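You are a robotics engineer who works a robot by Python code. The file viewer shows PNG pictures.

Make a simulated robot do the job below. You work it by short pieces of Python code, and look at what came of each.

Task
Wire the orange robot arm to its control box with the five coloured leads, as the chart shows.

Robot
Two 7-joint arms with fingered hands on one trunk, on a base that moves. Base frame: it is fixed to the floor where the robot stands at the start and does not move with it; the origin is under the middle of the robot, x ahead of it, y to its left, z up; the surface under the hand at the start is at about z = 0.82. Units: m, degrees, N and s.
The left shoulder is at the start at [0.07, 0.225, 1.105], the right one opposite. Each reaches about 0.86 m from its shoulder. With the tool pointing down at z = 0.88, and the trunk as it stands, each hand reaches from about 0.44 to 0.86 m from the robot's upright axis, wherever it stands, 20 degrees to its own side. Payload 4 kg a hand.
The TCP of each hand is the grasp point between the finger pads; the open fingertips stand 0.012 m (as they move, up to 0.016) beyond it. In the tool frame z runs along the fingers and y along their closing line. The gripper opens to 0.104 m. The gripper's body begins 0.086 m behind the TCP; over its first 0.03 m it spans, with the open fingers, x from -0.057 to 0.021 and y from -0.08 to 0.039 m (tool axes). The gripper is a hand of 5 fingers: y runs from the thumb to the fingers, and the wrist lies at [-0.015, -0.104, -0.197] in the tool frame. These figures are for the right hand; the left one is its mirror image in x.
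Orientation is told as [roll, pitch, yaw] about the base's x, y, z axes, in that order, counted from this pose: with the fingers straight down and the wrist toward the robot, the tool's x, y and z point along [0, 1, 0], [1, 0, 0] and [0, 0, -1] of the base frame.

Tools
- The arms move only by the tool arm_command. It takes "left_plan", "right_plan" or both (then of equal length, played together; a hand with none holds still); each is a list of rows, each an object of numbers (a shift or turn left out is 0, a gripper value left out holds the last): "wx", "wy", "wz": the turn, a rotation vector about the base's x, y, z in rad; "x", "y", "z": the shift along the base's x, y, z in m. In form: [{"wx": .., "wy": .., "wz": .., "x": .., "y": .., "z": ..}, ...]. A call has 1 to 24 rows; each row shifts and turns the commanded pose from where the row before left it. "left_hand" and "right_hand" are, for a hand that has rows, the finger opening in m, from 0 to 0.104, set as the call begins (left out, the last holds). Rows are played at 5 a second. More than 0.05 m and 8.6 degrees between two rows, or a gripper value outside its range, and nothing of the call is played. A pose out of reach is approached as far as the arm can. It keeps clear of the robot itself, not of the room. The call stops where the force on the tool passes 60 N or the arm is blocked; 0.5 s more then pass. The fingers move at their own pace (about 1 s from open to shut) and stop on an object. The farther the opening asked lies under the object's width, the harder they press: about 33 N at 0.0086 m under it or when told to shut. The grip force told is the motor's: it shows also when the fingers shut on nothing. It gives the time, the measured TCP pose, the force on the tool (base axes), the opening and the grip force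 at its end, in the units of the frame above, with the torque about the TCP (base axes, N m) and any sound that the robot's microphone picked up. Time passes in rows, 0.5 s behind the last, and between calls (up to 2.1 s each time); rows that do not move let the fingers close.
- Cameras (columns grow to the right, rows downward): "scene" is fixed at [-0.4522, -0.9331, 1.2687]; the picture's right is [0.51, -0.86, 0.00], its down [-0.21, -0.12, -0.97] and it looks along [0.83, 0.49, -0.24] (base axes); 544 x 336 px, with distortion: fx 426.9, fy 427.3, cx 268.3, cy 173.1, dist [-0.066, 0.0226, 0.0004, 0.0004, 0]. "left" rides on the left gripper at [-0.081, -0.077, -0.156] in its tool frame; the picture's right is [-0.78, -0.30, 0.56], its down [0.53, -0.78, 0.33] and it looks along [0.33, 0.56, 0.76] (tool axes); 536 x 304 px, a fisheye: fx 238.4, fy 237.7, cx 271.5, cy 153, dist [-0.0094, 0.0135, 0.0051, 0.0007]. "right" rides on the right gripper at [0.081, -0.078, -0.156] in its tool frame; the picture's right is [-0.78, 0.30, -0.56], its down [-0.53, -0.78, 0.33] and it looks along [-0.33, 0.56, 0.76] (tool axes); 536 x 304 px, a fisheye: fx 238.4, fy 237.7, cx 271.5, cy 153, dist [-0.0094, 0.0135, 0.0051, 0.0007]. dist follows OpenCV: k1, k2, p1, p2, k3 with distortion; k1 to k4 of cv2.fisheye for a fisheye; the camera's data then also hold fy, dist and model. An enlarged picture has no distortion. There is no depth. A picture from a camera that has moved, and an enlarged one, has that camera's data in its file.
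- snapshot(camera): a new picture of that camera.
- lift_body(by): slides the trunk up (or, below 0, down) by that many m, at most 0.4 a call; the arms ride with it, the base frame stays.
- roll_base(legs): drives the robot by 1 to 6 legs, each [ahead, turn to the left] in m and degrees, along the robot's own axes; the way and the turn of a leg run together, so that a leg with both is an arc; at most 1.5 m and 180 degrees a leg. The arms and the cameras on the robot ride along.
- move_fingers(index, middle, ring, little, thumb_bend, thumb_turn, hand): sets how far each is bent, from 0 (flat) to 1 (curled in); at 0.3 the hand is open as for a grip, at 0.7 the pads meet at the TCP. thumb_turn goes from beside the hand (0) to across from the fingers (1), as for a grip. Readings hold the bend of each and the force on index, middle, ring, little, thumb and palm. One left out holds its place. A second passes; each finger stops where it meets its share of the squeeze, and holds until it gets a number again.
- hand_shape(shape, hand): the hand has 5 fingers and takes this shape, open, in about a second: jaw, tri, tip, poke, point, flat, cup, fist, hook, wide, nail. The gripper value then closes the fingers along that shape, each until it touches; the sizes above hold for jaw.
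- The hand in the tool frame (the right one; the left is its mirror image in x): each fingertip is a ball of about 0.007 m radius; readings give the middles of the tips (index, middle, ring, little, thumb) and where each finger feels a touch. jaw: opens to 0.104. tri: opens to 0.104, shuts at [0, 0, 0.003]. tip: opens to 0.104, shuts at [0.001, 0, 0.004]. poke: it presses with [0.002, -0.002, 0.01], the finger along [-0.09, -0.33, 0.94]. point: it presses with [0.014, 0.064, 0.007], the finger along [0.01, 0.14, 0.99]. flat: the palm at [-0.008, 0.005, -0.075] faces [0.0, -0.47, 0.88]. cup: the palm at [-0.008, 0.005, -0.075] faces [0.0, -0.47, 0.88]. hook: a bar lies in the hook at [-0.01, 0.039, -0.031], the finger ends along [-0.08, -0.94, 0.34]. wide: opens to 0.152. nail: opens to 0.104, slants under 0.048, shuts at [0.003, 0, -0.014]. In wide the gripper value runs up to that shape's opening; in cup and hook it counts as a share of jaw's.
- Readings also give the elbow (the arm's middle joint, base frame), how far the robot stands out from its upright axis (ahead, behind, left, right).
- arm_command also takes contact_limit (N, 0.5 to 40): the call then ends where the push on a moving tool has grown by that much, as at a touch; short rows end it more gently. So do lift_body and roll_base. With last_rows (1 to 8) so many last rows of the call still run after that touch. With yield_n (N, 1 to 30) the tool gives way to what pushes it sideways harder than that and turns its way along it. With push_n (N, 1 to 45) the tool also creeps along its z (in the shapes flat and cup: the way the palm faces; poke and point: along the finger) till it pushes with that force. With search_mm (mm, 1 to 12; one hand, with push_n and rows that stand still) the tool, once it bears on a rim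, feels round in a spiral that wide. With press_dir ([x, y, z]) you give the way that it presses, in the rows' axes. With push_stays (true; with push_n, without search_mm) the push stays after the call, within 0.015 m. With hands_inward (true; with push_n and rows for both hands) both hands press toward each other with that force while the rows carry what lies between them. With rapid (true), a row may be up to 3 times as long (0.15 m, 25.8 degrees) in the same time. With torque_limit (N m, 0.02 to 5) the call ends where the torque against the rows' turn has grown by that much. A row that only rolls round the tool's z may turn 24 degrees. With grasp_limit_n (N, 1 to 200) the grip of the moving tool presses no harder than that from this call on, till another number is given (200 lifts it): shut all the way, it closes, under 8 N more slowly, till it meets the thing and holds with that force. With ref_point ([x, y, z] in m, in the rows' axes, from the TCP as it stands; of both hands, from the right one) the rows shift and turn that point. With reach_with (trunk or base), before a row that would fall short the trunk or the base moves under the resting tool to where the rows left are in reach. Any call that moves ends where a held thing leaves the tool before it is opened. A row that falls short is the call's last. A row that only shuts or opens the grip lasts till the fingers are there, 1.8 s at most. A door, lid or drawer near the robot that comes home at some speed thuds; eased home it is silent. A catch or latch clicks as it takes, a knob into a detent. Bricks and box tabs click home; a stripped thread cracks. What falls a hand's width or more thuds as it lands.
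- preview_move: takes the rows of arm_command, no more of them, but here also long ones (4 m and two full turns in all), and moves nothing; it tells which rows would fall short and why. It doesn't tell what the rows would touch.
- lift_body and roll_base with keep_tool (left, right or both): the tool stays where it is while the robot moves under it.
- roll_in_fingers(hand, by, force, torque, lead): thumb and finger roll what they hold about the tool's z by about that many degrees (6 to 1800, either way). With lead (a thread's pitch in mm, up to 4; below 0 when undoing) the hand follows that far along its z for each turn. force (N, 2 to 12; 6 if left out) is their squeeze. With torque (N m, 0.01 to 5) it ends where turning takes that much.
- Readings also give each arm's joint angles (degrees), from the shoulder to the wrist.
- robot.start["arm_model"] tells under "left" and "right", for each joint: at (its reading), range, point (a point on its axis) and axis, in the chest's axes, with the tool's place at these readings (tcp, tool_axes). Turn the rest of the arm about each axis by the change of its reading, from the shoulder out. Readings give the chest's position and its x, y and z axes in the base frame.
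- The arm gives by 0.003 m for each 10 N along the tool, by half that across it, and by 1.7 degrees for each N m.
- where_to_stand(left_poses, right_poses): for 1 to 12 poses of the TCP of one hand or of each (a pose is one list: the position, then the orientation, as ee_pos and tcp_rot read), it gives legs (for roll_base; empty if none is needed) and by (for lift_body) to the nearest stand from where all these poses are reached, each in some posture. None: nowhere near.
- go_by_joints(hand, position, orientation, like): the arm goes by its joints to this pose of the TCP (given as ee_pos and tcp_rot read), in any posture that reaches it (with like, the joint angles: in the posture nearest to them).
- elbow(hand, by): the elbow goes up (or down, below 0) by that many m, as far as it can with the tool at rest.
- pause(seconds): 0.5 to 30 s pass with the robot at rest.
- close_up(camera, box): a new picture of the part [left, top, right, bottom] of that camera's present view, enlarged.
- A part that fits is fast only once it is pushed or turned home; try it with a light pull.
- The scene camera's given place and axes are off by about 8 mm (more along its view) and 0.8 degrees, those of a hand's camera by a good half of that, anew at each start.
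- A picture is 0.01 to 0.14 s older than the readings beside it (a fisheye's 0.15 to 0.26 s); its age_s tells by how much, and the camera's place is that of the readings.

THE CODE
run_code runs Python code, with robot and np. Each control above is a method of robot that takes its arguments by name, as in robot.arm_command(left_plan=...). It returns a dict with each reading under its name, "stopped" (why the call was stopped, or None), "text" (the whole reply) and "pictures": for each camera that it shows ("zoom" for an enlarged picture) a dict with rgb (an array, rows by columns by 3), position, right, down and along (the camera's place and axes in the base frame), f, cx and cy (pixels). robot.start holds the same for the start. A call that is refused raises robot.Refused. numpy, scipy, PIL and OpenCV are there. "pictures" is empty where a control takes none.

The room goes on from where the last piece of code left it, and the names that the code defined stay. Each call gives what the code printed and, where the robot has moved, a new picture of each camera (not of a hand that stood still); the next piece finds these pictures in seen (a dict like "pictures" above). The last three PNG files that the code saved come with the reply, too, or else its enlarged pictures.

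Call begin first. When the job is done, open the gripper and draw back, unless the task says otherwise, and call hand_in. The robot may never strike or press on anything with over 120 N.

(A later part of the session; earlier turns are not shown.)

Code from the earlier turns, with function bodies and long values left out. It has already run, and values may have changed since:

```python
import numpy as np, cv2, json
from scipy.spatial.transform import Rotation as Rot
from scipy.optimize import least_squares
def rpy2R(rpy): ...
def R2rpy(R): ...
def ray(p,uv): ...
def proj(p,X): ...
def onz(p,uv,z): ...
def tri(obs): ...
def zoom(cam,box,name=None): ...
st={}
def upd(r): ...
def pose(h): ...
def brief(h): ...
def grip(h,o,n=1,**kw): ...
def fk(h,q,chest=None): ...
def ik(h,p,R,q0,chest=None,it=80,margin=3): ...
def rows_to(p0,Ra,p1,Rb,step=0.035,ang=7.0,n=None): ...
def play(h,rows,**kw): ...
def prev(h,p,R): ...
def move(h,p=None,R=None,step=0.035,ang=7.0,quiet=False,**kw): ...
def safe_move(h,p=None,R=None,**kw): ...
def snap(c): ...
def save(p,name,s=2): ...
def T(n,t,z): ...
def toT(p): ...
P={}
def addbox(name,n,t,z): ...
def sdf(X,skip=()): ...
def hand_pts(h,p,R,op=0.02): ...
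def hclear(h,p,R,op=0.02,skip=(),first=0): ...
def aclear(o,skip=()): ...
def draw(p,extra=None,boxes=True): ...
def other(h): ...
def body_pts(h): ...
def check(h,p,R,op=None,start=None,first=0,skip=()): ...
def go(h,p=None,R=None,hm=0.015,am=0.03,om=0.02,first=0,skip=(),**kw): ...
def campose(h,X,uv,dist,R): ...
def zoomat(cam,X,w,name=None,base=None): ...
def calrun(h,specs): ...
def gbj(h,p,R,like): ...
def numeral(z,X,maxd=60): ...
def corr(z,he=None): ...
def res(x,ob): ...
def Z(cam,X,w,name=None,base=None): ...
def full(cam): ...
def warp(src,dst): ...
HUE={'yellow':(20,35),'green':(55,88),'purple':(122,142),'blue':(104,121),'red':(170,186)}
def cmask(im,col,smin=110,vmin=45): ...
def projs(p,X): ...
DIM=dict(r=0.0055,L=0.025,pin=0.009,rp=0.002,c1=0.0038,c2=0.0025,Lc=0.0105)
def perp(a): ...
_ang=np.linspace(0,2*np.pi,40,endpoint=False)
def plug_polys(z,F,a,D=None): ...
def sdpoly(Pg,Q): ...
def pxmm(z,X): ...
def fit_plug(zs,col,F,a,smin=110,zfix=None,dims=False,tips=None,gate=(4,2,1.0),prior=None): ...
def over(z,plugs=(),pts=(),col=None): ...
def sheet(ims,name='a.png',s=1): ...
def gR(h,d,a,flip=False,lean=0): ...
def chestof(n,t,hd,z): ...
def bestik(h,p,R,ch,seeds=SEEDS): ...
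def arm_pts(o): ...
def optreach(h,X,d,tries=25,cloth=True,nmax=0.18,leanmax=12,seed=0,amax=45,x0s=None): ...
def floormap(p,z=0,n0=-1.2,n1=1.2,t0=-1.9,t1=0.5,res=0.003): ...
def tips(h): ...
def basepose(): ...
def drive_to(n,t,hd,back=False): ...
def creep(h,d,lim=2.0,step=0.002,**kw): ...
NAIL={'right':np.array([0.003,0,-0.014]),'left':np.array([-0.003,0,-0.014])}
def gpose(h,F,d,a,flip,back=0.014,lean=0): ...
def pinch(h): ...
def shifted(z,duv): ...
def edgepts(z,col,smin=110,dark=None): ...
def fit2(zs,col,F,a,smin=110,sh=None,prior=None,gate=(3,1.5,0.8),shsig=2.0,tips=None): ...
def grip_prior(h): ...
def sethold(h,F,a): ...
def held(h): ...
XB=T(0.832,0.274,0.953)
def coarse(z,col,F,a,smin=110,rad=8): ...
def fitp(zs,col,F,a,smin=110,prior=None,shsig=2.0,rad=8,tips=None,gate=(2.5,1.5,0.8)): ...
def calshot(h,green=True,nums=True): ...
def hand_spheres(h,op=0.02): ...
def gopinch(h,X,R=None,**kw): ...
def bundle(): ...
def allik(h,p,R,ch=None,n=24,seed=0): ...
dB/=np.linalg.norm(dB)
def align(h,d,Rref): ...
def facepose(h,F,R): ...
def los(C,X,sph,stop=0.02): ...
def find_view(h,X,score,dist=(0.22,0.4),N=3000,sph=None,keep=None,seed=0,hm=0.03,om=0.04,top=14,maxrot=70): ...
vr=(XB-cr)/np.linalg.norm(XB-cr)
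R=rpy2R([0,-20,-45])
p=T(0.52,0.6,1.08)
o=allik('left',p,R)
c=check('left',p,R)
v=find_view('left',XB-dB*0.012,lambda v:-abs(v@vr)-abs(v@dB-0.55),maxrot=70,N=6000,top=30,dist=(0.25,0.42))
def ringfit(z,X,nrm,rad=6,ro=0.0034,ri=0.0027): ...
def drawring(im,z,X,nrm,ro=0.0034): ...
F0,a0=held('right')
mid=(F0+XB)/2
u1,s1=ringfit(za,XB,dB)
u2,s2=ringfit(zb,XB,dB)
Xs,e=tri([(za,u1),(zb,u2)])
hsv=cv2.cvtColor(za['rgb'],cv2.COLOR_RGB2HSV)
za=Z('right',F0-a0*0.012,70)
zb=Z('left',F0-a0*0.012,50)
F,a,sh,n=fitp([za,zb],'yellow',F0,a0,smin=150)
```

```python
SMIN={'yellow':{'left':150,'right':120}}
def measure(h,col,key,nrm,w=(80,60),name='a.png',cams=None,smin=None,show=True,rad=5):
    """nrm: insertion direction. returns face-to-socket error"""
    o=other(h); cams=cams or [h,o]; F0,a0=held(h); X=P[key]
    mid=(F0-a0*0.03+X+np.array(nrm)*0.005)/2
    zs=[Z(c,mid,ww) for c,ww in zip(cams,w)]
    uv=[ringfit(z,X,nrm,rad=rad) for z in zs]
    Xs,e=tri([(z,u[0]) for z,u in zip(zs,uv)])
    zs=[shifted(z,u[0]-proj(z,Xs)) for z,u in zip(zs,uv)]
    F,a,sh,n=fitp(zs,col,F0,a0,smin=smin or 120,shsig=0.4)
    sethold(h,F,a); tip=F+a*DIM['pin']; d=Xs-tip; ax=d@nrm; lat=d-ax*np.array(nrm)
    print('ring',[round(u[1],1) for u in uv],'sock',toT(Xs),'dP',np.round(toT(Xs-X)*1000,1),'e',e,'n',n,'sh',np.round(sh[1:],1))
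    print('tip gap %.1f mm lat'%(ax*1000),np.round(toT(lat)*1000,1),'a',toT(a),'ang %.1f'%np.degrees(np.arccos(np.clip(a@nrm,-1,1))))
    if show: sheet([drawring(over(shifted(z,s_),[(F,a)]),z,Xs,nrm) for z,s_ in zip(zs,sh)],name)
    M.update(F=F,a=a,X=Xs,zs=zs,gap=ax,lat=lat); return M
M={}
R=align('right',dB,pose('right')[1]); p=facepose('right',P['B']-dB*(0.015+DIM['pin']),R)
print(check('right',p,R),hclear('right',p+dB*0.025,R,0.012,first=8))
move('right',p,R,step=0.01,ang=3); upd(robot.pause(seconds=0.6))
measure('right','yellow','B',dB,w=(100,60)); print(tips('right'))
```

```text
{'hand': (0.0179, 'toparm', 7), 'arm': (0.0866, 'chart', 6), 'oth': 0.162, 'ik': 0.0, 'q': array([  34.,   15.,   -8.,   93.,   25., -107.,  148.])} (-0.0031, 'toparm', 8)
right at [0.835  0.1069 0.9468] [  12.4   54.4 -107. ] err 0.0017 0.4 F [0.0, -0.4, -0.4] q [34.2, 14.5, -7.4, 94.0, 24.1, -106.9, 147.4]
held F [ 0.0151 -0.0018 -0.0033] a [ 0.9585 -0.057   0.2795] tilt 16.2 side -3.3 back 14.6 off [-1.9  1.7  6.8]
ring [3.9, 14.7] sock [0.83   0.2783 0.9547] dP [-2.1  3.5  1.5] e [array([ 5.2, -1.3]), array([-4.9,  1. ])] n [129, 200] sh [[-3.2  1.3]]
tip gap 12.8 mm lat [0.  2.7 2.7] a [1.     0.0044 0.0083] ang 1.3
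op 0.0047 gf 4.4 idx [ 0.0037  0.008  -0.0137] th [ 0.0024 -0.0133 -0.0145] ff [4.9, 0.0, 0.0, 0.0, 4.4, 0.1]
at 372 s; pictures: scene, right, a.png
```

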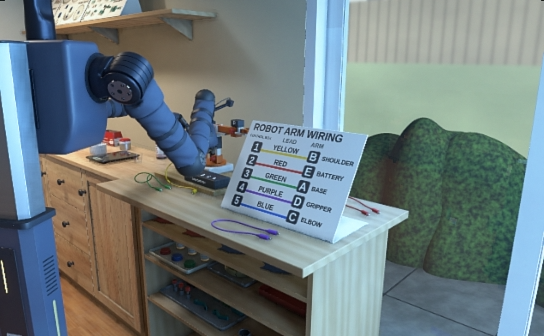

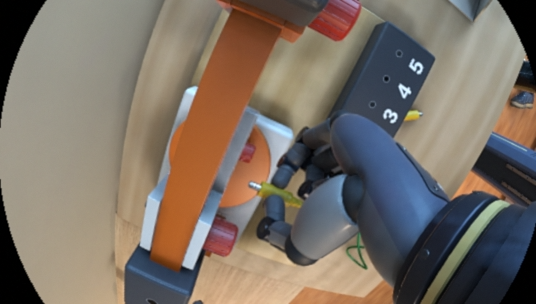

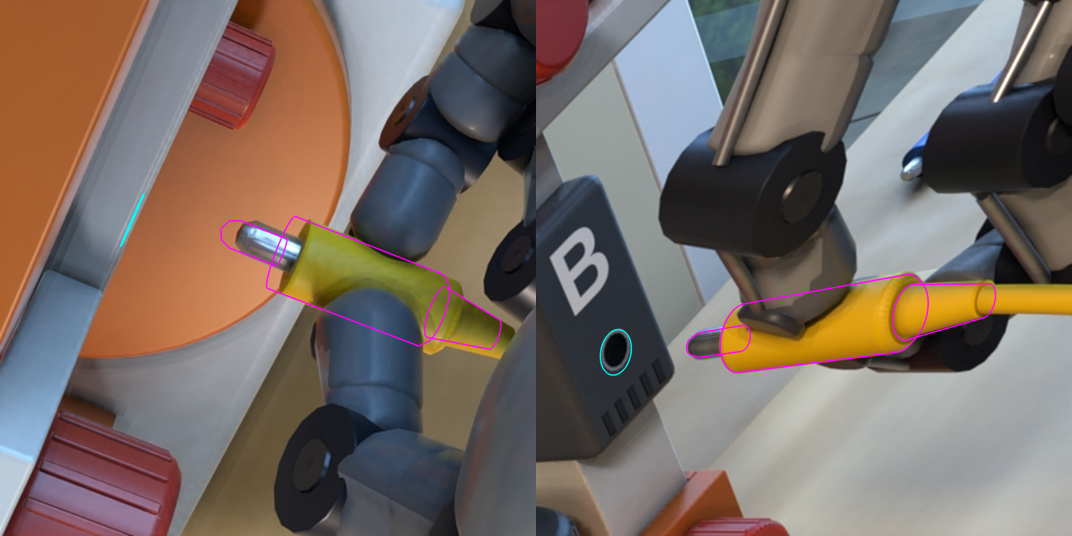

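```python
def measure(h,col,key,nrm,w=(80,60),name='a.png',cams=None,smin=None,show=True,rad=5,vis=(1,1),uvs=None,tips_=None):
    o=other(h); cams=cams or [h,o]; F0,a0=held(h); X=P[key]; nrm=np.array(nrm,float)
    mid=(F0-a0*0.03+X+nrm*0.005)/2
    zs=[Z(c,mid,ww) for c,ww in zip(cams,w)]
    uv=[ringfit(z,X,nrm,rad=rad) if v else (proj(z,X),0) for z,v in zip(zs,vis)]
    if uvs: uv=[(np.array(u_,float),99) if u_ is not None else u for u,u_ in zip(uv,uvs)]
    if all(vis):
        Xs,e=tri([(z,u[0]) for z,u in zip(zs,uv)])
    else: Xs=X.copy(); e=None
    zs=[shifted(z,u[0]-proj(z,Xs)) for z,u in zip(zs,uv)]
    F,a,sh,n=fitp(zs,col,F0,a0,smin=smin or 120,shsig=0.5 if all(vis) else 1.5,tips=tips_)
    sethold(h,F,a); tip=F+a*DIM['pin']; d=Xs-tip; ax=d@nrm; lat=d-ax*nrm
    print('ring',[round(u[1],1) for u in uv],'sock',toT(Xs),'dP',np.round(toT(Xs-X)*1000,1),'e',e,'n',n,'sh mm',np.round(sh[1]/pxmm(zs[1],F),1))
    print('tip gap %.1f mm lat'%(ax*1000),np.round(toT(lat)*1000,1),'a',toT(a),'ang %.1f'%np.degrees(np.arccos(np.clip(a@nrm,-1,1))))
    if show: sheet([drawring(over(shifted(z,s_),[(F,a)],pts=[Xs-nrm*ax]),z,Xs,nrm) for z,s_ in zip(zs,sh)],name)
    M.update(F=F,a=a,X=Xs,zs=zs,gap=ax,lat=lat); return M
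measure('right','yellow','B',dB,w=(100,60),vis=(0,1));
```

```text
held F [ 0.0142 -0.0029 -0.0053] a [ 0.9641 -0.0392  0.2625] tilt 15.2 side -2.2 back 13.0 off [-1.4  0.3  5.3]
ring [0, 14.0] sock [0.8321 0.2748 0.9533] dP [0. 0. 0.] e None n [191, 199] sh mm [-1.2  2.7]
tip gap 16.3 mm lat [ 0.   0.3 -0.6] a [ 0.9998 -0.0205  0.0041] ang 0.3
at 372 s; pictures: a.png
```

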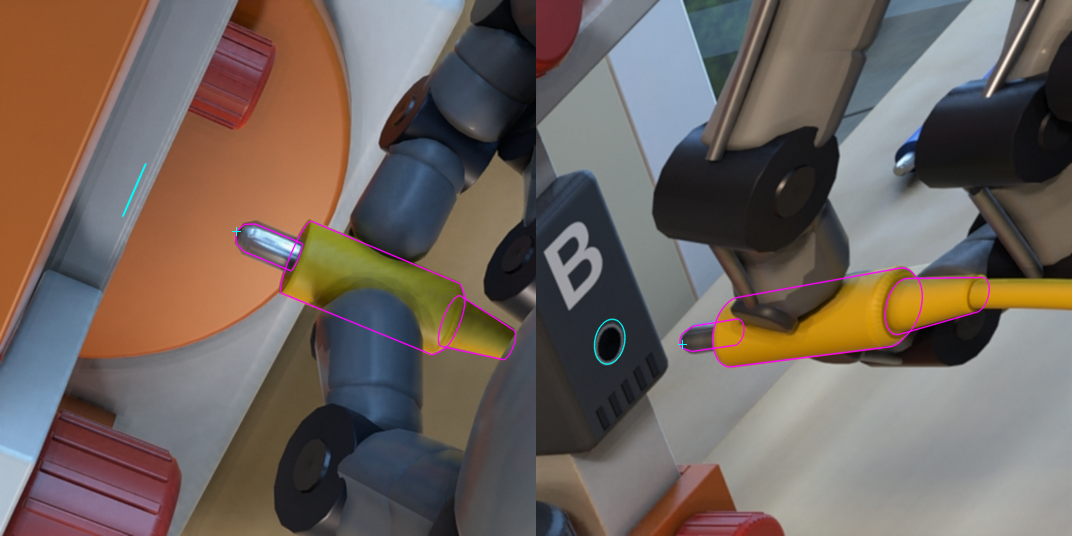

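```python
def measure(h,col,key,nrm,w=(80,60),name='a.png',cams=None,smin=None,show=True,rad=5,vis=(1,1),uvs=None,tips_=None,s=1):
    o=other(h); cams=cams or [h,o]; F0,a0=held(h); X=P[key]; nrm=np.array(nrm,float)
    mid=(F0-a0*0.03+X+nrm*0.005)/2
    zs=[Z(c,mid,ww) for c,ww in zip(cams,w)]
    uv=[ringfit(z,X,nrm,rad=rad) if v else (proj(z,X),0) for z,v in zip(zs,vis)]
    if uvs: uv=[(np.array(u_,float),99) if u_ is not None else u for u,u_ in zip(uv,uvs)]
    if all(vis): Xs,e=tri([(z,u[0]) for z,u in zip(zs,uv)])
    else: Xs=X.copy(); e=None
    zs=[shifted(z,u[0]-proj(z,Xs)) for z,u in zip(zs,uv)]
    F,a,sh,n=fitp(zs,col,F0,a0,smin=smin or 120,shsig=2.0,tips=tips_)
    ims=[over(shifted(z,s_),[(F,a)]) for z,s_ in zip(zs,sh)]
    ob=[proj(shifted(z,s_),F) for z,s_ in zip(zs,sh)]
    rs=least_squares(lambda x:np.concatenate([(proj(z,F+x*1e-3)-u)/pxmm(z,F)*(1 if v else 0.3) for z,u,v in zip(zs,ob,vis)]),np.zeros(3)); F=F+rs.x*1e-3
    sethold(h,F,a); tip=F+a*DIM['pin']; d=Xs-tip; ax=d@nrm; lat=d-ax*nrm
    print('ring',[round(u[1],1) for u in uv],'sock',toT(Xs),'dP',np.round(toT(Xs-X)*1000,1),'e',e,'n',n,'res',np.round(rs.fun,1))
    print('tip gap %.1f mm lat'%(ax*1000),np.round(toT(lat)*1000,1),'a',toT(a),'ang %.1f'%np.degrees(np.arccos(np.clip(a@nrm,-1,1))))
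    if show:
        for im,z in zip(ims,zs):
            drawring(im,z,Xs,nrm); cv2.drawMarker(im,tuple(int(v) for v in np.round(proj(z,Xs-nrm*ax))),(0,255,255),cv2.MARKER_CROSS,9,1)
        sheet(ims,name,s)
    M.update(F=F,a=a,X=Xs,zs=zs,gap=ax,lat=lat); return M
def shift(h,d,step=0.004,**kw):
    p0,R=pose(h); return play(h,rows_to(p0,R,p0+np.array(d),R,step=step),**kw)
measure('right','yellow','B',dB,w=(100,60),vis=(0,1),show=False)
shift('right',M['lat']+dB*(M['gap']-0.004),contact_limit=3); upd(robot.pause(seconds=0.5))
measure('right','yellow','B',dB,w=(90,50),vis=(0,1));
```

```text
held F [ 0.0141 -0.0025 -0.0029] a [ 0.9649 -0.0397  0.2596] tilt 15.0 side -2.3 back 13.6 off [-2.   0.6  7.6]
ring [0, 14.5] sock [0.8321 0.2748 0.9533] dP [0. 0. 0.] e None n [191, 198] res [-0.3  0.1  0.1 -0. ]
tip gap 15.8 mm lat [-0.  -1.4  1. ] a [ 0.9997 -0.0226  0.0063] ang 0.5
held F [ 0.016  -0.0018 -0.0033] a [ 0.9683 -0.0404  0.2466] tilt 14.3 side -2.3 back 15.2 off [-1.7  1.5  7.1]
ring [0, 13.4] sock [0.8321 0.2748 0.9533] dP [0. 0. 0.] e None n [216, 224] res [-0.1  0.   0.  -0. ]
tip gap 4.0 mm lat [0.  0.3 0.7] a [ 0.9993 -0.0331  0.0147] ang 1.3
at 374 s; pictures: scene, right, a.png
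```

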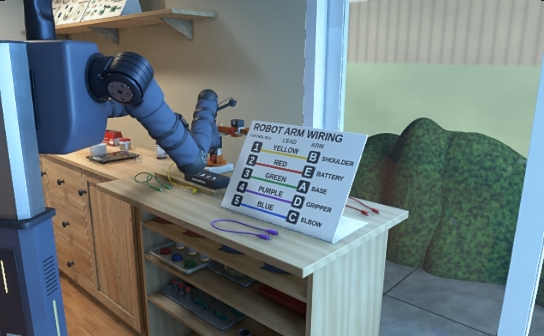

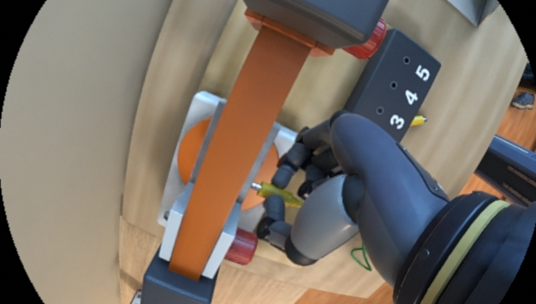

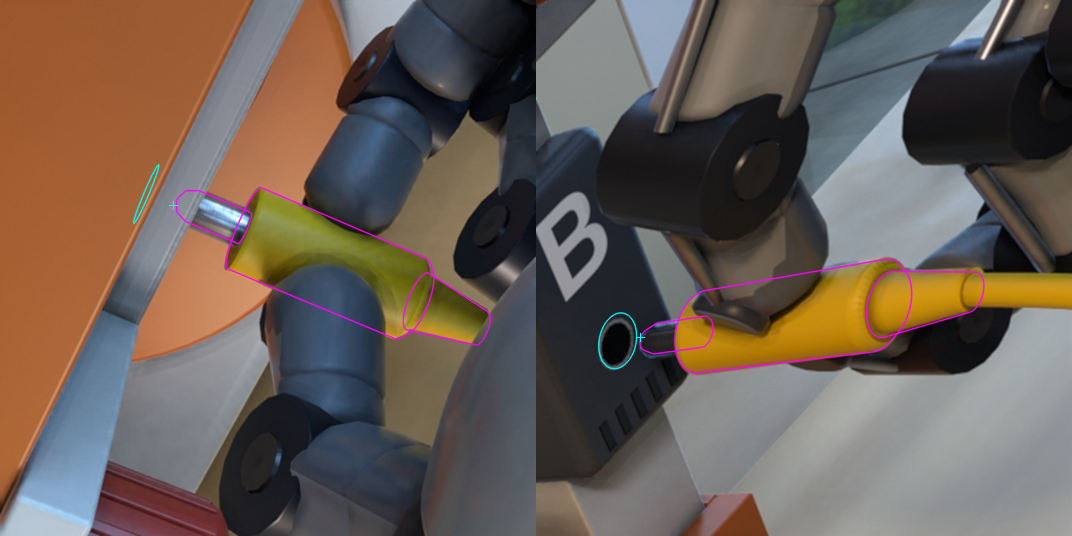

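```python
def push(h,d,dist,lat=np.zeros(3),stepmm=2,fmax=7,lim=None):
    d=np.array(d,float); upd(robot.pause(seconds=0.5)); f0=np.array(st[h+'_mean force']); p0=pose(h)[0]; n=int(round(dist*1000/stepmm))
    for k in range(n):
        v=d*stepmm*1e-3+(lat if k==0 else 0)
        rows=[dict(x=float(v[0]/2),y=float(v[1]/2),z=float(v[2]/2))]*2+[dict(x=0.)]*3
        r=upd(robot.arm_command(**{h+'_plan':rows},contact_limit=lim or fmax+3))
        f=np.array(st[h+'_mean force'] if h+'_mean force' in r else st[h+'_wrist_force'])-f0
        print('%.1f mm  F ax %.1f lat'%((pose(h)[0]-p0)@d*1000,-f@d),np.round(toT(f-d*(f@d)),1),'gf',st[h+'_grip_force'],st[h+'_finger forces'],r['stopped'] or '',[l for l in r['text'].split('\n') if 'sound' in l or 'click' in l or 'heard' in l])
        if r['stopped'] or -f@d>fmax: break
    return r
push('right',dB,0.010,M['lat'],fmax=4)
measure('right','yellow','B',dB,w=(90,50),vis=(0,0));
```

```text
3.7 mm  F ax 0.1 lat [-0.  -0.4  0. ] gf 4.5 [4.9, 0.0, 0.1, 0.0, 4.4, 0.0]  []
5.1 mm  F ax 0.5 lat [-0.  -0.3  0.1] gf 4.4 [4.5, 0.0, 0.1, 0.1, 4.9, 0.1]  []
6.5 mm  F ax 1.3 lat [-0.  -0.4 -0.1] gf 4.0 [4.5, 0.1, 0.0, 0.1, 4.7, 0.0]  []
10.0 mm  F ax 2.6 lat [-0.  -0.   0.6] gf 10.2 [9.4, 0.1, 0.0, 0.0, 10.7, 0.0]  []
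10.3 mm  F ax 5.0 lat [0.  0.4 1.8] gf 10.7 [9.4, 0.1, 0.0, 0.1, 11.1, 0.1]  []
held F [ 0.0117 -0.0017 -0.0052] a [ 0.9604 -0.0418  0.2756] tilt 16.0 side -2.4 back 10.4 off [-1.8  0.3  6.3]
ring [0, 0] sock [0.8321 0.2748 0.9533] dP [0. 0. 0.] e None n [167, 234] res [-0.  0.  0. -0.]
tip gap -1.7 mm lat [ 0.   0.7 -1.4] a [ 1.     -0.0073  0.0001] ang 0.5
at 380 s; pictures: scene, right, a.png
```

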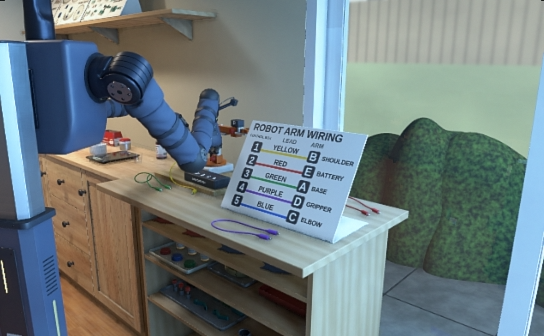

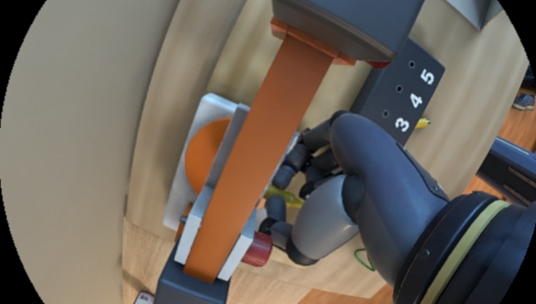

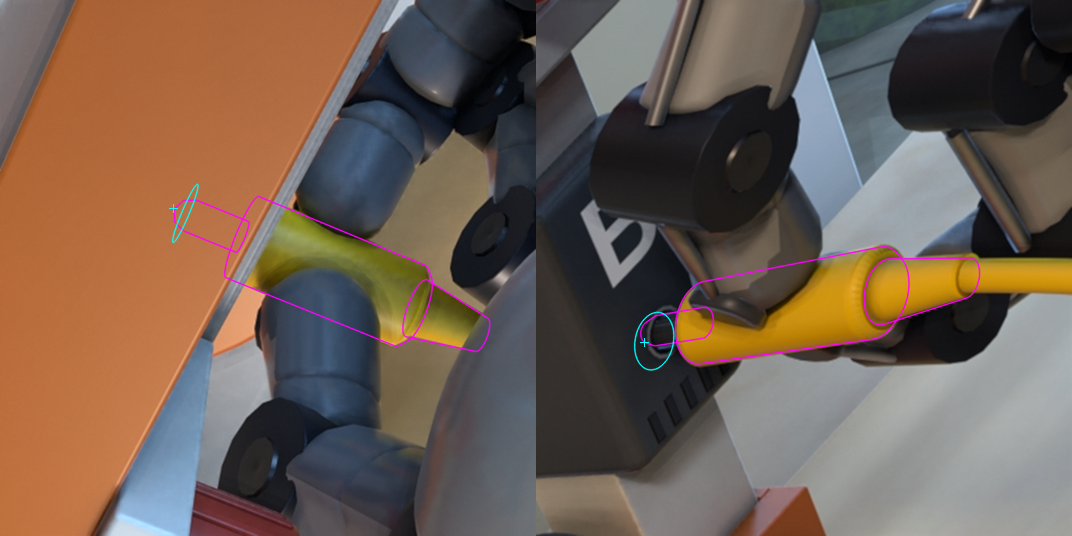

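```python
grip('right',0.0,n=3,grasp_limit_n=20); print(tips('right'),st['right_touch'])
def push(h,d,dist,lat=np.zeros(3),stepmm=2,fmax=7,lim=None):
    d=np.array(d,float); p0=pose(h)[0]; n=int(round(dist*1000/stepmm))
    for k in range(n):
        v=d*stepmm*1e-3+(lat if k==0 else 0)
        rows=[dict(x=float(v[0]/2),y=float(v[1]/2),z=float(v[2]/2))]*2+[dict(x=0.)]*3
        r=upd(robot.arm_command(**{h+'_plan':rows},contact_limit=lim or fmax+3))
        f=np.array(r[h+'_mean force'] if h+'_mean force' in r else r[h+'_wrist_force'])
        print('%.1f mm  F ax %.1f lat'%((pose(h)[0]-p0)@d*1000,-f@d),np.round(toT(f-d*(f@d)),1),'gf',st[h+'_grip_force'],st[h+'_finger forces'],r['stopped'] or '',[l for l in r['text'].split('\n') if any(w in l.lower() for w in('sound','click','heard','microph'))])
        if r['stopped'] or -f@d>fmax: break
    return r
push('right',dB,0.006,np.array([0,0,-0.0006]),stepmm=1.5,fmax=11)
measure('right','yellow','B',dB,w=(90,45),vis=(0,0));
```

```text
op 0.0034 gf 20.0 idx [ 0.0033  0.0062 -0.0128] th [ 0.0025 -0.0116 -0.0148] ff [17.0, 0.1, 0.0, 0.1, 19.6, 0.0] [[0.0015, 0.0033, -0.0093], None, None, None, [0.005, -0.0076, -0.0093]]
0.1 mm  F ax 4.5 lat [0.  1.9 1.9] gf 20.0 [17.4, 0.1, 0.1, 0.0, 19.6, 0.0]  []
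0.2 mm  F ax 6.6 lat [0.  1.5 2.8] gf 19.8 [17.5, 0.1, 0.0, 0.1, 19.9, 0.0]  []
0.7 mm  F ax 8.2 lat [0.  2.  2.8] gf 20.3 [17.4, 0.0, 0.0, 0.1, 20.2, 0.1]  []
3.3 mm  F ax 9.4 lat [0.  1.8 2.2] gf 20.2 [17.2, 0.1, 0.1, 0.1, 20.2, 0.0]  []
held F [ 0.0116 -0.0036 -0.0068] a [ 0.9635 -0.0618  0.2604] tilt 15.1 side -3.5 back 10.3 off [-1.2 -0.3  4.3]
ring [0, 0] sock [0.8321 0.2748 0.9533] dP [0. 0. 0.] e None n [138, 257] res [ 0.4 -0.1 -0.3  0. ]
tip gap -4.0 mm lat [-0.  -0.8 -1.1] a [ 0.9996 -0.0081  0.0255] ang 1.5
at 386 s; pictures: scene, a.png
```

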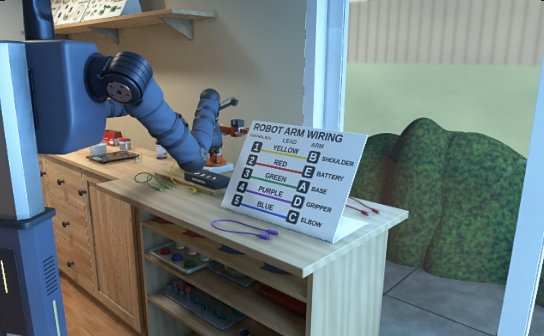

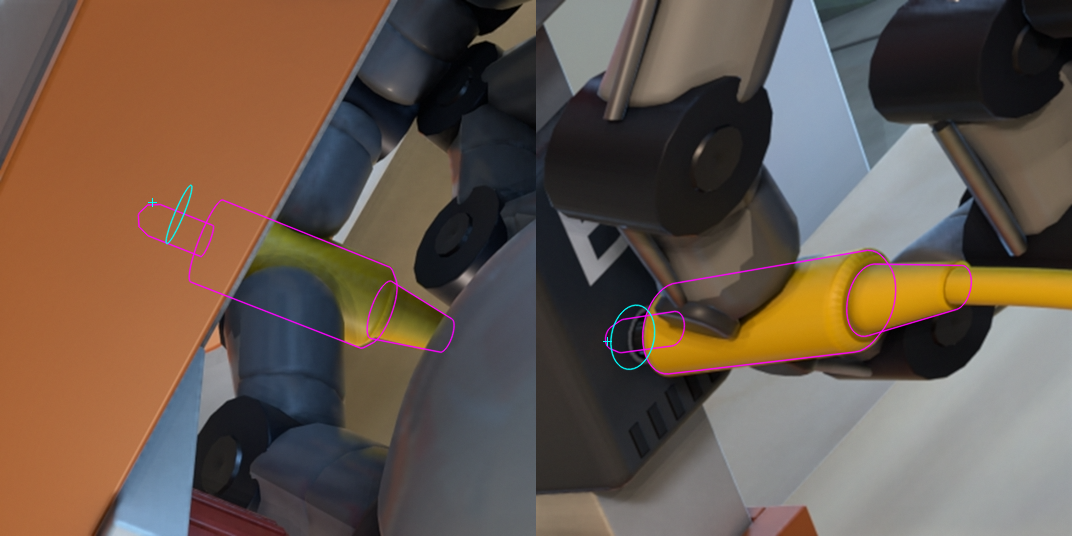

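```python
push('right',dB,0.009,T(0,0.0005,0.0006),stepmm=1.5,fmax=14)
zs_=Z('left',P['B'],40,'b.png')
measure('right','yellow','B',dB,w=(90,45),vis=(0,0));
```

```text
2.3 mm  F ax 8.0 lat [0.  1.4 0.8] gf 19.8 [17.7, 0.1, 0.0, 0.0, 19.7, 0.1]  ['heard: snap']
3.6 mm  F ax 8.1 lat [0.  2.1 0.6] gf 20.3 [18.0, 0.0, 0.1, 0.0, 19.6, 0.0]  []
3.7 mm  F ax 11.0 lat [0.  1.2 0.4] gf 20.2 [18.6, 0.0, 0.0, 0.0, 19.5, 0.1]  []
4.3 mm  F ax 13.3 lat [0.  0.3 0.1] gf 20.1 [18.1, 0.1, 0.0, 0.1, 19.2, 0.0]  []
4.6 mm  F ax 14.8 lat [0.  0.8 0.1] gf 20.1 [18.4, 0.0, 0.1, 0.0, 19.1, 0.1]  []
held F [ 0.0117 -0.0022 -0.0061] a [ 0.9681 -0.0323  0.2485] tilt 14.4 side -1.9 back 10.1 off [-1.4  0.2  5.3]
ring [0, 0] sock [0.8321 0.2748 0.9533] dP [0. 0. 0.] e None n [109, 226] res [-0.  0.  0. -0.]
tip gap -8.9 mm lat [-0.  -0.3 -0.8] a [ 0.9994 -0.0345  0.0068] ang 1.1
at 392 s; pictures: scene, right, b.png, a.png
```

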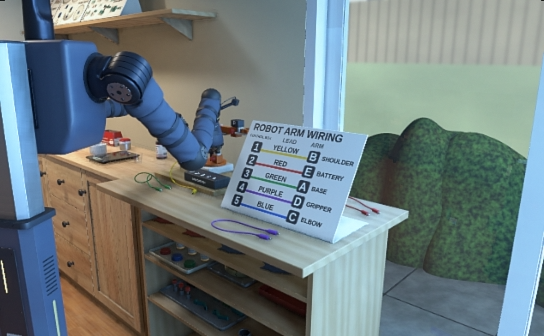

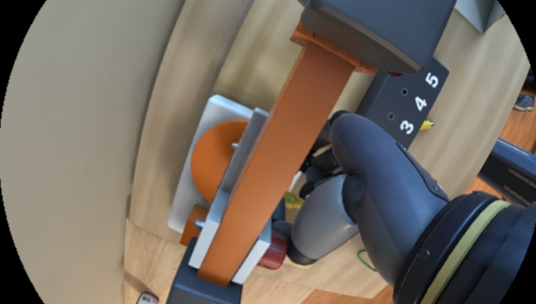

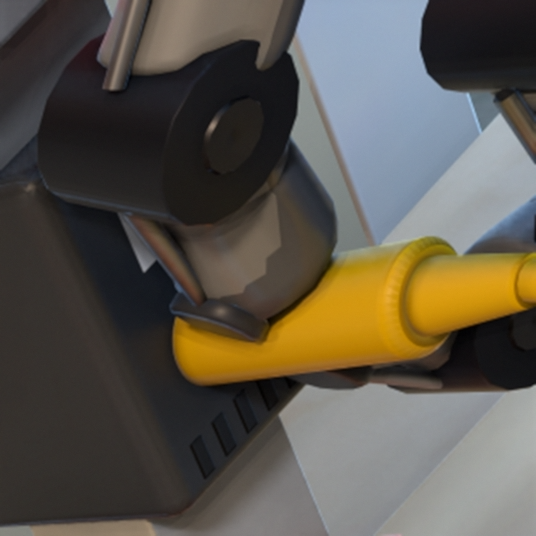

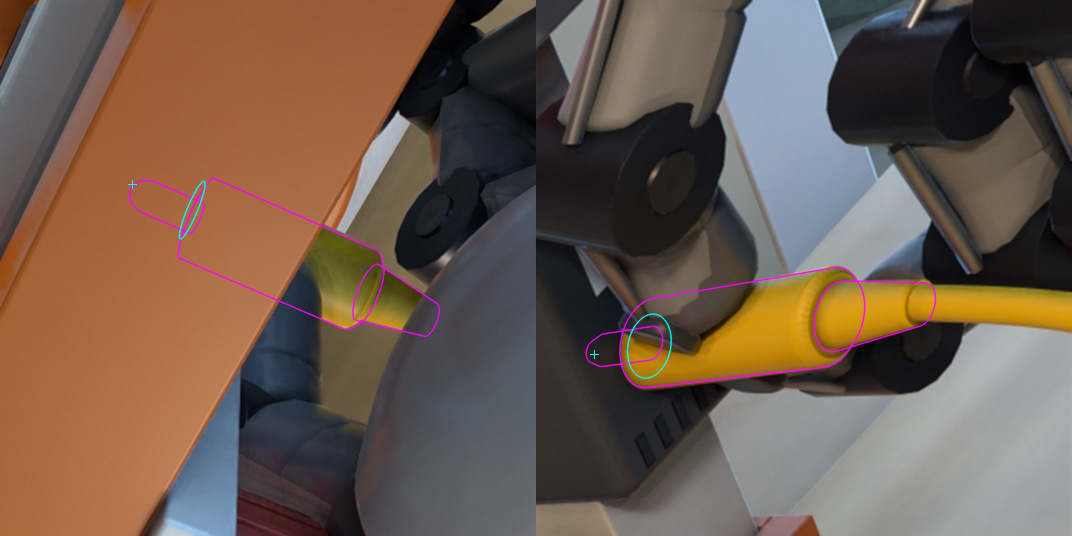

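```python
def force(h):
    upd(robot.pause(seconds=0.5)); return np.array(st[h+'_mean force'])
def unload(h,d,target=0.0,k=0.0006):
    d=np.array(d,float)
    for i in range(8):
        f=force(h); e=f+d*target
        print('  F',np.round(toT(f),1),'p',toT(pose(h)[0]))
        if abs(e@d)<0.6 and np.linalg.norm(e)<1.2: break
        v=e*k; v=v*min(1,0.003/np.linalg.norm(v))
        upd(robot.arm_command(**{h+'_plan':[dict(x=float(v[0]),y=float(v[1]),z=float(v[2]))]}))
unload('right',dB,0); unload('right',dB,-2.0); z1=Z('left',P['B'],40); unload('right',dB,0)
grip('right',0.024,n=3); print(tips('right'))
shift('right',-dB*0.012,contact_limit=3); print(tips('right'))
z2=Z('left',P['B'],40); sheet([z1['rgb'],z2['rgb']],'a.png',0.8)
```

```text
F [-15.    1.2   0.4] p [0.8216 0.2818 0.9473]
  F [-9.7  2.5  0.1] p [0.8214 0.2816 0.9473]
  F [-5.6  1.7  0.5] p [0.8211 0.2818 0.9473]
  F [-1.   0.2  0.7] p [0.8203 0.2824 0.9474]
  F [ 0.5  0.9 -0.9] p [0.8201 0.2825 0.9476]
  F [-1.   0.2  0.2] p [0.8197 0.2813 0.9485]
  F [ 0.1 -0.7  0. ] p [0.8194 0.2817 0.9484]
  F [-0.1 -0.3  0.5] p [0.8194 0.2817 0.9484]
  F [ 2.4 -0.1  0.7] p [0.8187 0.2819 0.9476]
  F [ 3.1 -0.1  1.7] p [0.819  0.2818 0.9478]
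  F [-1.1 -0.6 -2.6] p [0.8189 0.2817 0.9486]
  F [2.2 0.1 0.9] p [0.8184 0.2818 0.9482]
  F [ 0.3 -0.6 -1.7] p [0.8203 0.2812 0.9489]
  F [-0.   0.   1.5] p [0.8202 0.281  0.9484]
  F [0.5 0.1 1.1] p [0.8204 0.283  0.9481]
  F [-1.6  0.3 -1.7] p [0.8206 0.2827 0.9483]
  F [ 1.5 -0.2  1.3] p [0.8196 0.2819 0.9472]
op 0.0277 gf 0.2 idx [ 0.0022  0.0199 -0.0139] th [ 0.0021 -0.0226 -0.016 ] ff [0.1, 0.0, 0.0, 0.0, 0.4, 0.0]
op 0.0253 gf 0.0 idx [ 0.0022  0.0199 -0.0139] th [ 0.0018 -0.0194 -0.0153] ff [0.0, 0.0, 0.1, 0.0, 0.0, 0.0]
at 414 s; pictures: scene, right, a.png
```

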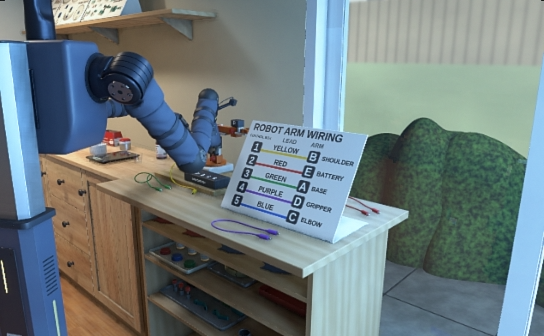

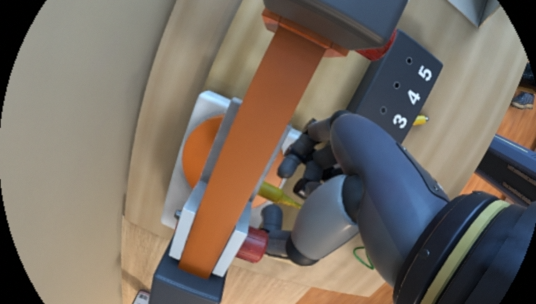

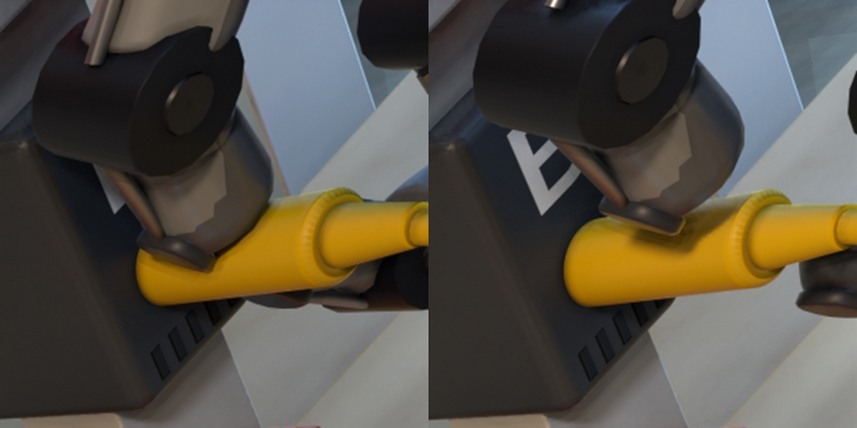

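```python
p,R=pose('right'); shift('right',-R[:,2]*0.035,step=0.007,contact_limit=3)
gopinch('right',T(0.70,0.17,1.02),gR('right',T(1,0.5,0),30,True,lean=40))
gopinch('right',T(0.64,0.12,1.0),rpy2R([10,-5,-10]))
go('left',T(0.68,0.45,1.03),rpy2R([0,-10,-40]))
upd(robot.pause(seconds=0.6)); pr=full('right'); pl=full('left')
sheet([Z('right',T(0.66,0.25,0.85),200)['rgb'],Z('left',T(0.68,0.25,0.85),200)['rgb']],'a.png')
```

```text
right at [0.7222 0.0274 1.008 ] [ 29.4  39.8 -75.8] err 0.0016 0.5 F [0.0, 0.6, 0.4] q [24.9, 38.3, -11.3, 127.8, 39.6, -115.9, 145.3]
NOT MOVED: right hand would fall short: row 1 (row 1: joint 4 at its end (1 is at the shoulder); short by 0.01 m and 9.0 degrees; the last pose is in reach with the trunk moved by 0.05 m; with reach_with the robot looks for a place from which the rows are in reach)
left at [0.7601 0.2966 1.0327] [ -0.1 -10.2 -39.8] err 0.0028 0.3 F [0.0, 0.0, -0.4] q [66.3, 20.2, -57.0, 82.6, 70.0, -62.6, -8.5]
at 421 s; pictures: scene, right, left, a.png
```

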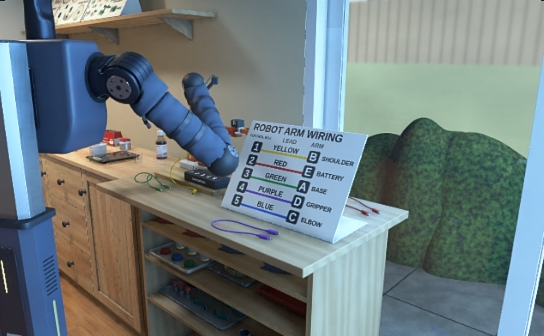

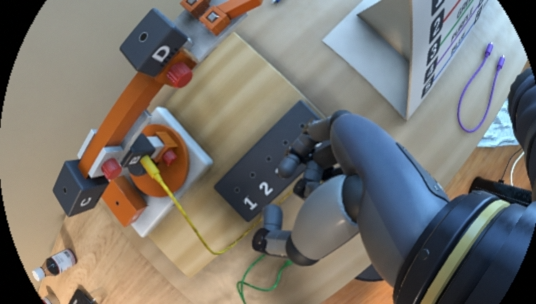

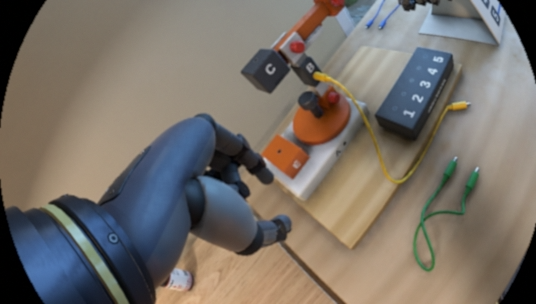

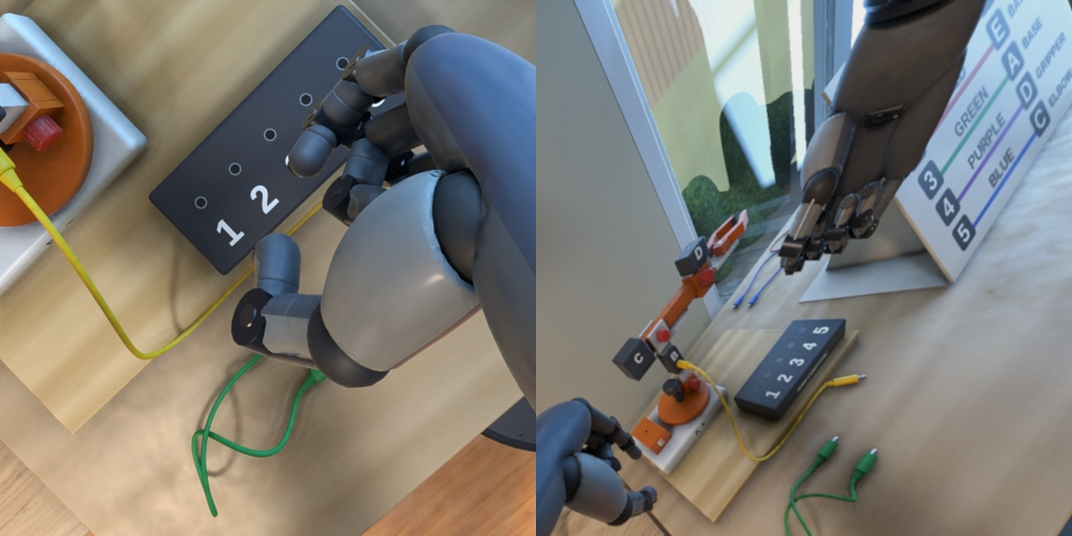

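```python
def tableplug(cams,col,F0,d0,w=60,name='a.png',smin=120,z0=0.8258,free=False,rad=10,s=0.8):
    zs=[Z(c,F0-d0*0.013,w) for c in cams]
    pr=None if free else (lambda F,a:np.r_[(F[2]-a[2]*0.013-z0)/0.0003,a[2]/0.03])
    F,a,sh,n=fitp(zs,col,F0,d0,smin=smin,prior=pr,rad=rad)
    print(col,'F',toT(F),'a',toT(a),'n',n,'sh',np.round(sh[1:]/pxmm(zs[-1],F),1))
    if name: sheet([over(shifted(z,s_),[(F,a)]) for z,s_ in zip(zs,sh)],name,s)
    return F,a
def unit(v): v=np.array(v,float); return v/np.linalg.norm(v)
pl=full('left'); A=onz(pl,(466,105),0.826); B_=onz(pl,(450,107),0.826); print(toT(A),toT(B_))
Fy,dy=tableplug(['left'],'yellow',A,unit(A-B_),smin=150); dy=unit([dy[0],dy[1],0])
for h in ('left','right'):
  for flip in (True,False):
    for a in (0,15,33,48):
        if flip and a>35: continue
        st_sh=st[h+'_shape']; st[h+'_shape']='nail'
        p,R=gpose(h,Fy,dy,a,flip); o=allik(h,p,R,n=8); print(h,flip,a,hclear(h,p,R,0.022,skip=('table',)),o[:1]); st[h+'_shape']=st_sh
```

```text
[0.631  0.1625 0.826 ] [0.6564 0.1774 0.826 ]
yellow F [0.6314 0.1625 0.826 ] a [-0.8501 -0.5264  0.0157] n [106] sh []
left True 0 (-0.021, 'box', 15) [(7.367826940585971, array([ 53., -11., -79.,  60.,  66., -52., -28.]), (0.1226, 'box', 16))]
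left True 15 (-0.029, 'box', 15) [(1.8278740243434655, array([ 58., -16., -81.,  42.,  92., -57., -40.]), (0.0992, 'box', 16))]
left True 33 (-0.0324, 'box', 16) []
left False 0 (-0.0049, 'board', 7) []
left False 15 (-0.0054, 'board', 7) []
left False 33 (-0.0119, 'box', 8) []
left False 48 (-0.0184, 'box', 8) []
right True 0 (-0.0122, 'box', 14) [(12.932287209845995, array([ 23.,  49., -35.,  95.,  87., -74., -70.]), (0.0081, 'chart', 13))]
right True 15 (-0.0188, 'box', 14) [(5.5604809952100425, array([ 45.,  51., -63.,  82., 105., -74., -68.]), (-0.007, 'chart', 12))]
right True 33 (-0.0292, 'box', 17) [(-4.005522511466122, array([ 51.,  42., -69.,  64., 113., -89., -66.]), (-0.0075, 'toparm', 16))]
right False 0 (-0.0022, 'board', 2) [(3.858160897979307, array([   6.,  -16.,   -2.,  104.,  124.,  105., -104.]), (0.0908, 'table', 10))]
right False 15 (-0.0089, 'box', 4) [(2.4124963229432126, array([  91.,   23., -134.,   94.,   88.,  -86.,  156.]), (0.1175, 'box', 16))]
right False 33 (-0.0175, 'box', 4) [(-1.476696725896642, array([  76.,   25., -113.,   78.,   84., -108.,  136.]), (0.078, 'chart', 6))]
right False 48 (-0.0276, 'box', 4) [(-8.95782785106708, array([  84.,   10., -141.,   62.,  113., -100.,  117.]), (0.0664, 'box', 16))]
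at 421 s; pictures: a.png
```

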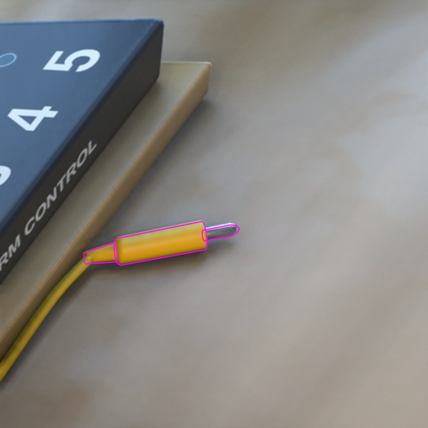

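```python
upd(robot.hand_shape(shape='nail',hand='left')); grip('left',0.04,grasp_limit_n=8); grip('left',0.022)
for a in (-20,-30,-40):
  for dyaw in (0,-12):
    dd=Rot.from_euler('z',dyaw,degrees=True).apply(dy)
    R=gR('left',dd,a,True); p=Fy-dy*0.010-R@NAIL['left']; o=allik('left',p,R,n=8); print(a,dyaw,hclear('left',p,R,0.022,skip=('table',)),hclear('left',p,R,0.022,first=10),o[:1])
print(st['right_joint angles'])
```

```text
-20 0 (-0.0065, 'box', 15) (-0.0065, 'box', 15) [(10.609625228804529, array([ 47.,  -7., -80.,  75.,  35., -51., -16.]), (0.1412, 'table', 12))]
-20 -12 (-0.0065, 'box', 15) (-0.0065, 'box', 15) [(11.093289948153512, array([ 49.,  -7., -79.,  71.,  49., -49., -35.]), (0.1425, 'table', 16))]
-30 0 (-0.0003, 'box', 15) (-0.0003, 'box', 15) [(11.23134488456057, array([ 45.,  -6., -83.,  79.,  20., -50., -10.]), (0.1307, 'table', 13))]
-30 -12 (0.0013, 'box', 15) (0.0013, 'box', 15) [(13.078446466571732, array([ 47.,  -5., -82.,  77.,  35., -45., -29.]), (0.1318, 'table', 16))]
-40 0 (0.0034, 'board', 2) (0.0075, 'box', 15) [(11.481833265941056, array([ 40.,  -6., -83.,  81.,   4., -50.,  -9.]), (0.1145, 'table', 14))]
-40 -12 (0.0101, 'board', 2) (0.0105, 'box', 15) [(14.493144382189406, array([ 43.,  -3., -83.,  81.,  19., -42., -24.]), (0.1161, 'table', 16))]
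[24.7, 38.8, -11.7, 127.8, 39.9, -115.3, 145.7]
at 425 s; pictures: scene, left
```

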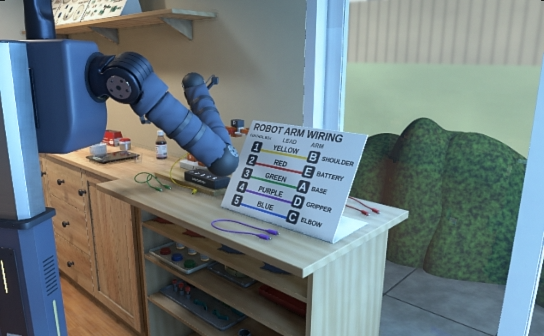

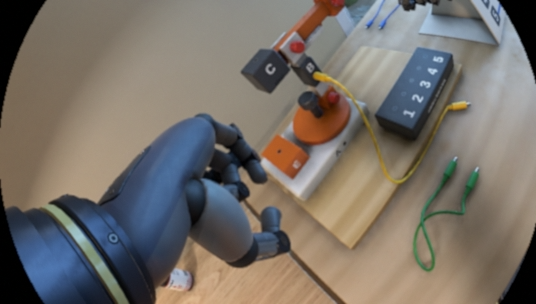

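```python
upd(robot.lift_body(by=0.12))
gopinch('right',T(0.66,0.1,1.16),rpy2R([10,0,-10]))
print(toT(pose('right')[0]),toT(pose('left')[0]),toT(st['right_elbow']))
r=upd(robot.roll_base(legs=[[0,-31.5]])); print(r['stopped'],basepose())
print(toT(pose('right')[0]),toT(pose('left')[0]),st['right_joint angles'],st['left_joint angles'])
```

```text
right at [ 0.6654 -0.0403  1.1452] [ 10.4   0.1 -10.1] err 0.0021 0.4 F [0.0, 0.8, -0.7] q [27.6, 79.5, -27.3, 142.3, 48.6, -85.7, 88.7]
[0.6589 0.1012 1.1452] [0.6791 0.4507 1.1507] [ 0.5299 -0.2597  1.2974]
None (array([0.1388, 0.1439]), np.float64(0.09999999999999964))
[ 0.5597 -0.1648  1.1447] [0.7603 0.1238 1.1518] [27.5, 79.6, -27.3, 142.3, 48.6, -85.6, 88.7] [66.3, 20.3, -56.9, 82.6, 70.7, -62.6, -9.1]
at 433 s; pictures: scene, right, left
```

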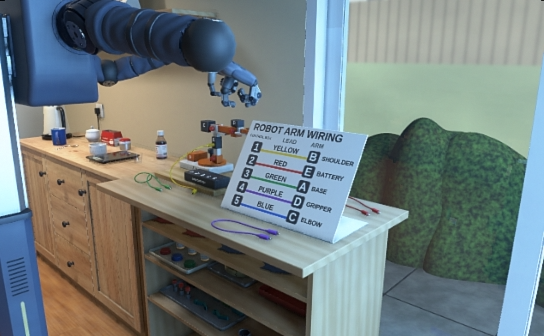

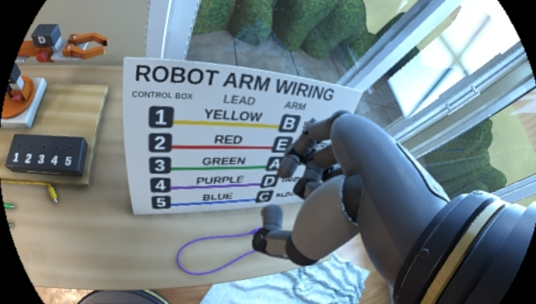

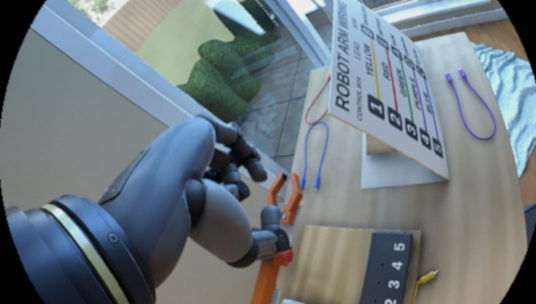

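```python
go('left',T(0.62,0.25,1.12),rpy2R([0,-10,-50]))
go('right',T(0.55,-0.13,1.14),rpy2R([5,0,0]))
upd(robot.lift_body(by=-0.06))
dd=Rot.from_euler('z',-12,degrees=True).apply(dy); Rg=gR('left',dd,-40,True); print(R2rpy(Rg))
Xg=Fy-dy*0.010
gopinch('left',Xg+[0,0,0.10],Rg); gopinch('left',Xg+[0,0,0.022],Rg,hm=0.008,first=0)
upd(robot.pause(seconds=0.6))
F,a=tableplug(['left','right'],'yellow',Fy,dy,smin=130)
```

```text
left at [0.658  0.1104 1.1198] [  0.2 -10.1 -50.2] err 0.0031 0.3 F [-1.2, 0.1, 0.1] q [47.8, 49.4, -52.3, 128.4, 48.0, -66.7, 30.1]
right at [ 0.5097 -0.243   1.1403] [ 4.9 -0.2  0.1] err 0.0006 0.2 F [-0.1, -0.8, -0.5] q [25.5, 86.1, -27.3, 138.7, 64.8, -60.2, 45.2]
[ 40.       0.     -82.4351]
left at [0.6732 0.0278 0.9174] [ 39.8  -0.1 -82.4] err 0.0027 0.2 F [-0.8, 0.6, 0.2] q [44.6, 31.8, -78.4, 112.2, 7.3, -57.5, 4.4]
left at [0.672  0.032  0.8389] [ 39.8  -0.2 -82.4] err 0.0018 0.3 F [-0.4, -0.2, -0.1] q [37.1, 29.8, -79.3, 101.6, -2.2, -47.5, 7.2]
yellow F [0.6312 0.1607 0.8263] a [-0.8422 -0.5391 -0.0107] n [311, 0] sh [[-0. -0.]]
at 442 s; pictures: scene, right, left, a.png
```

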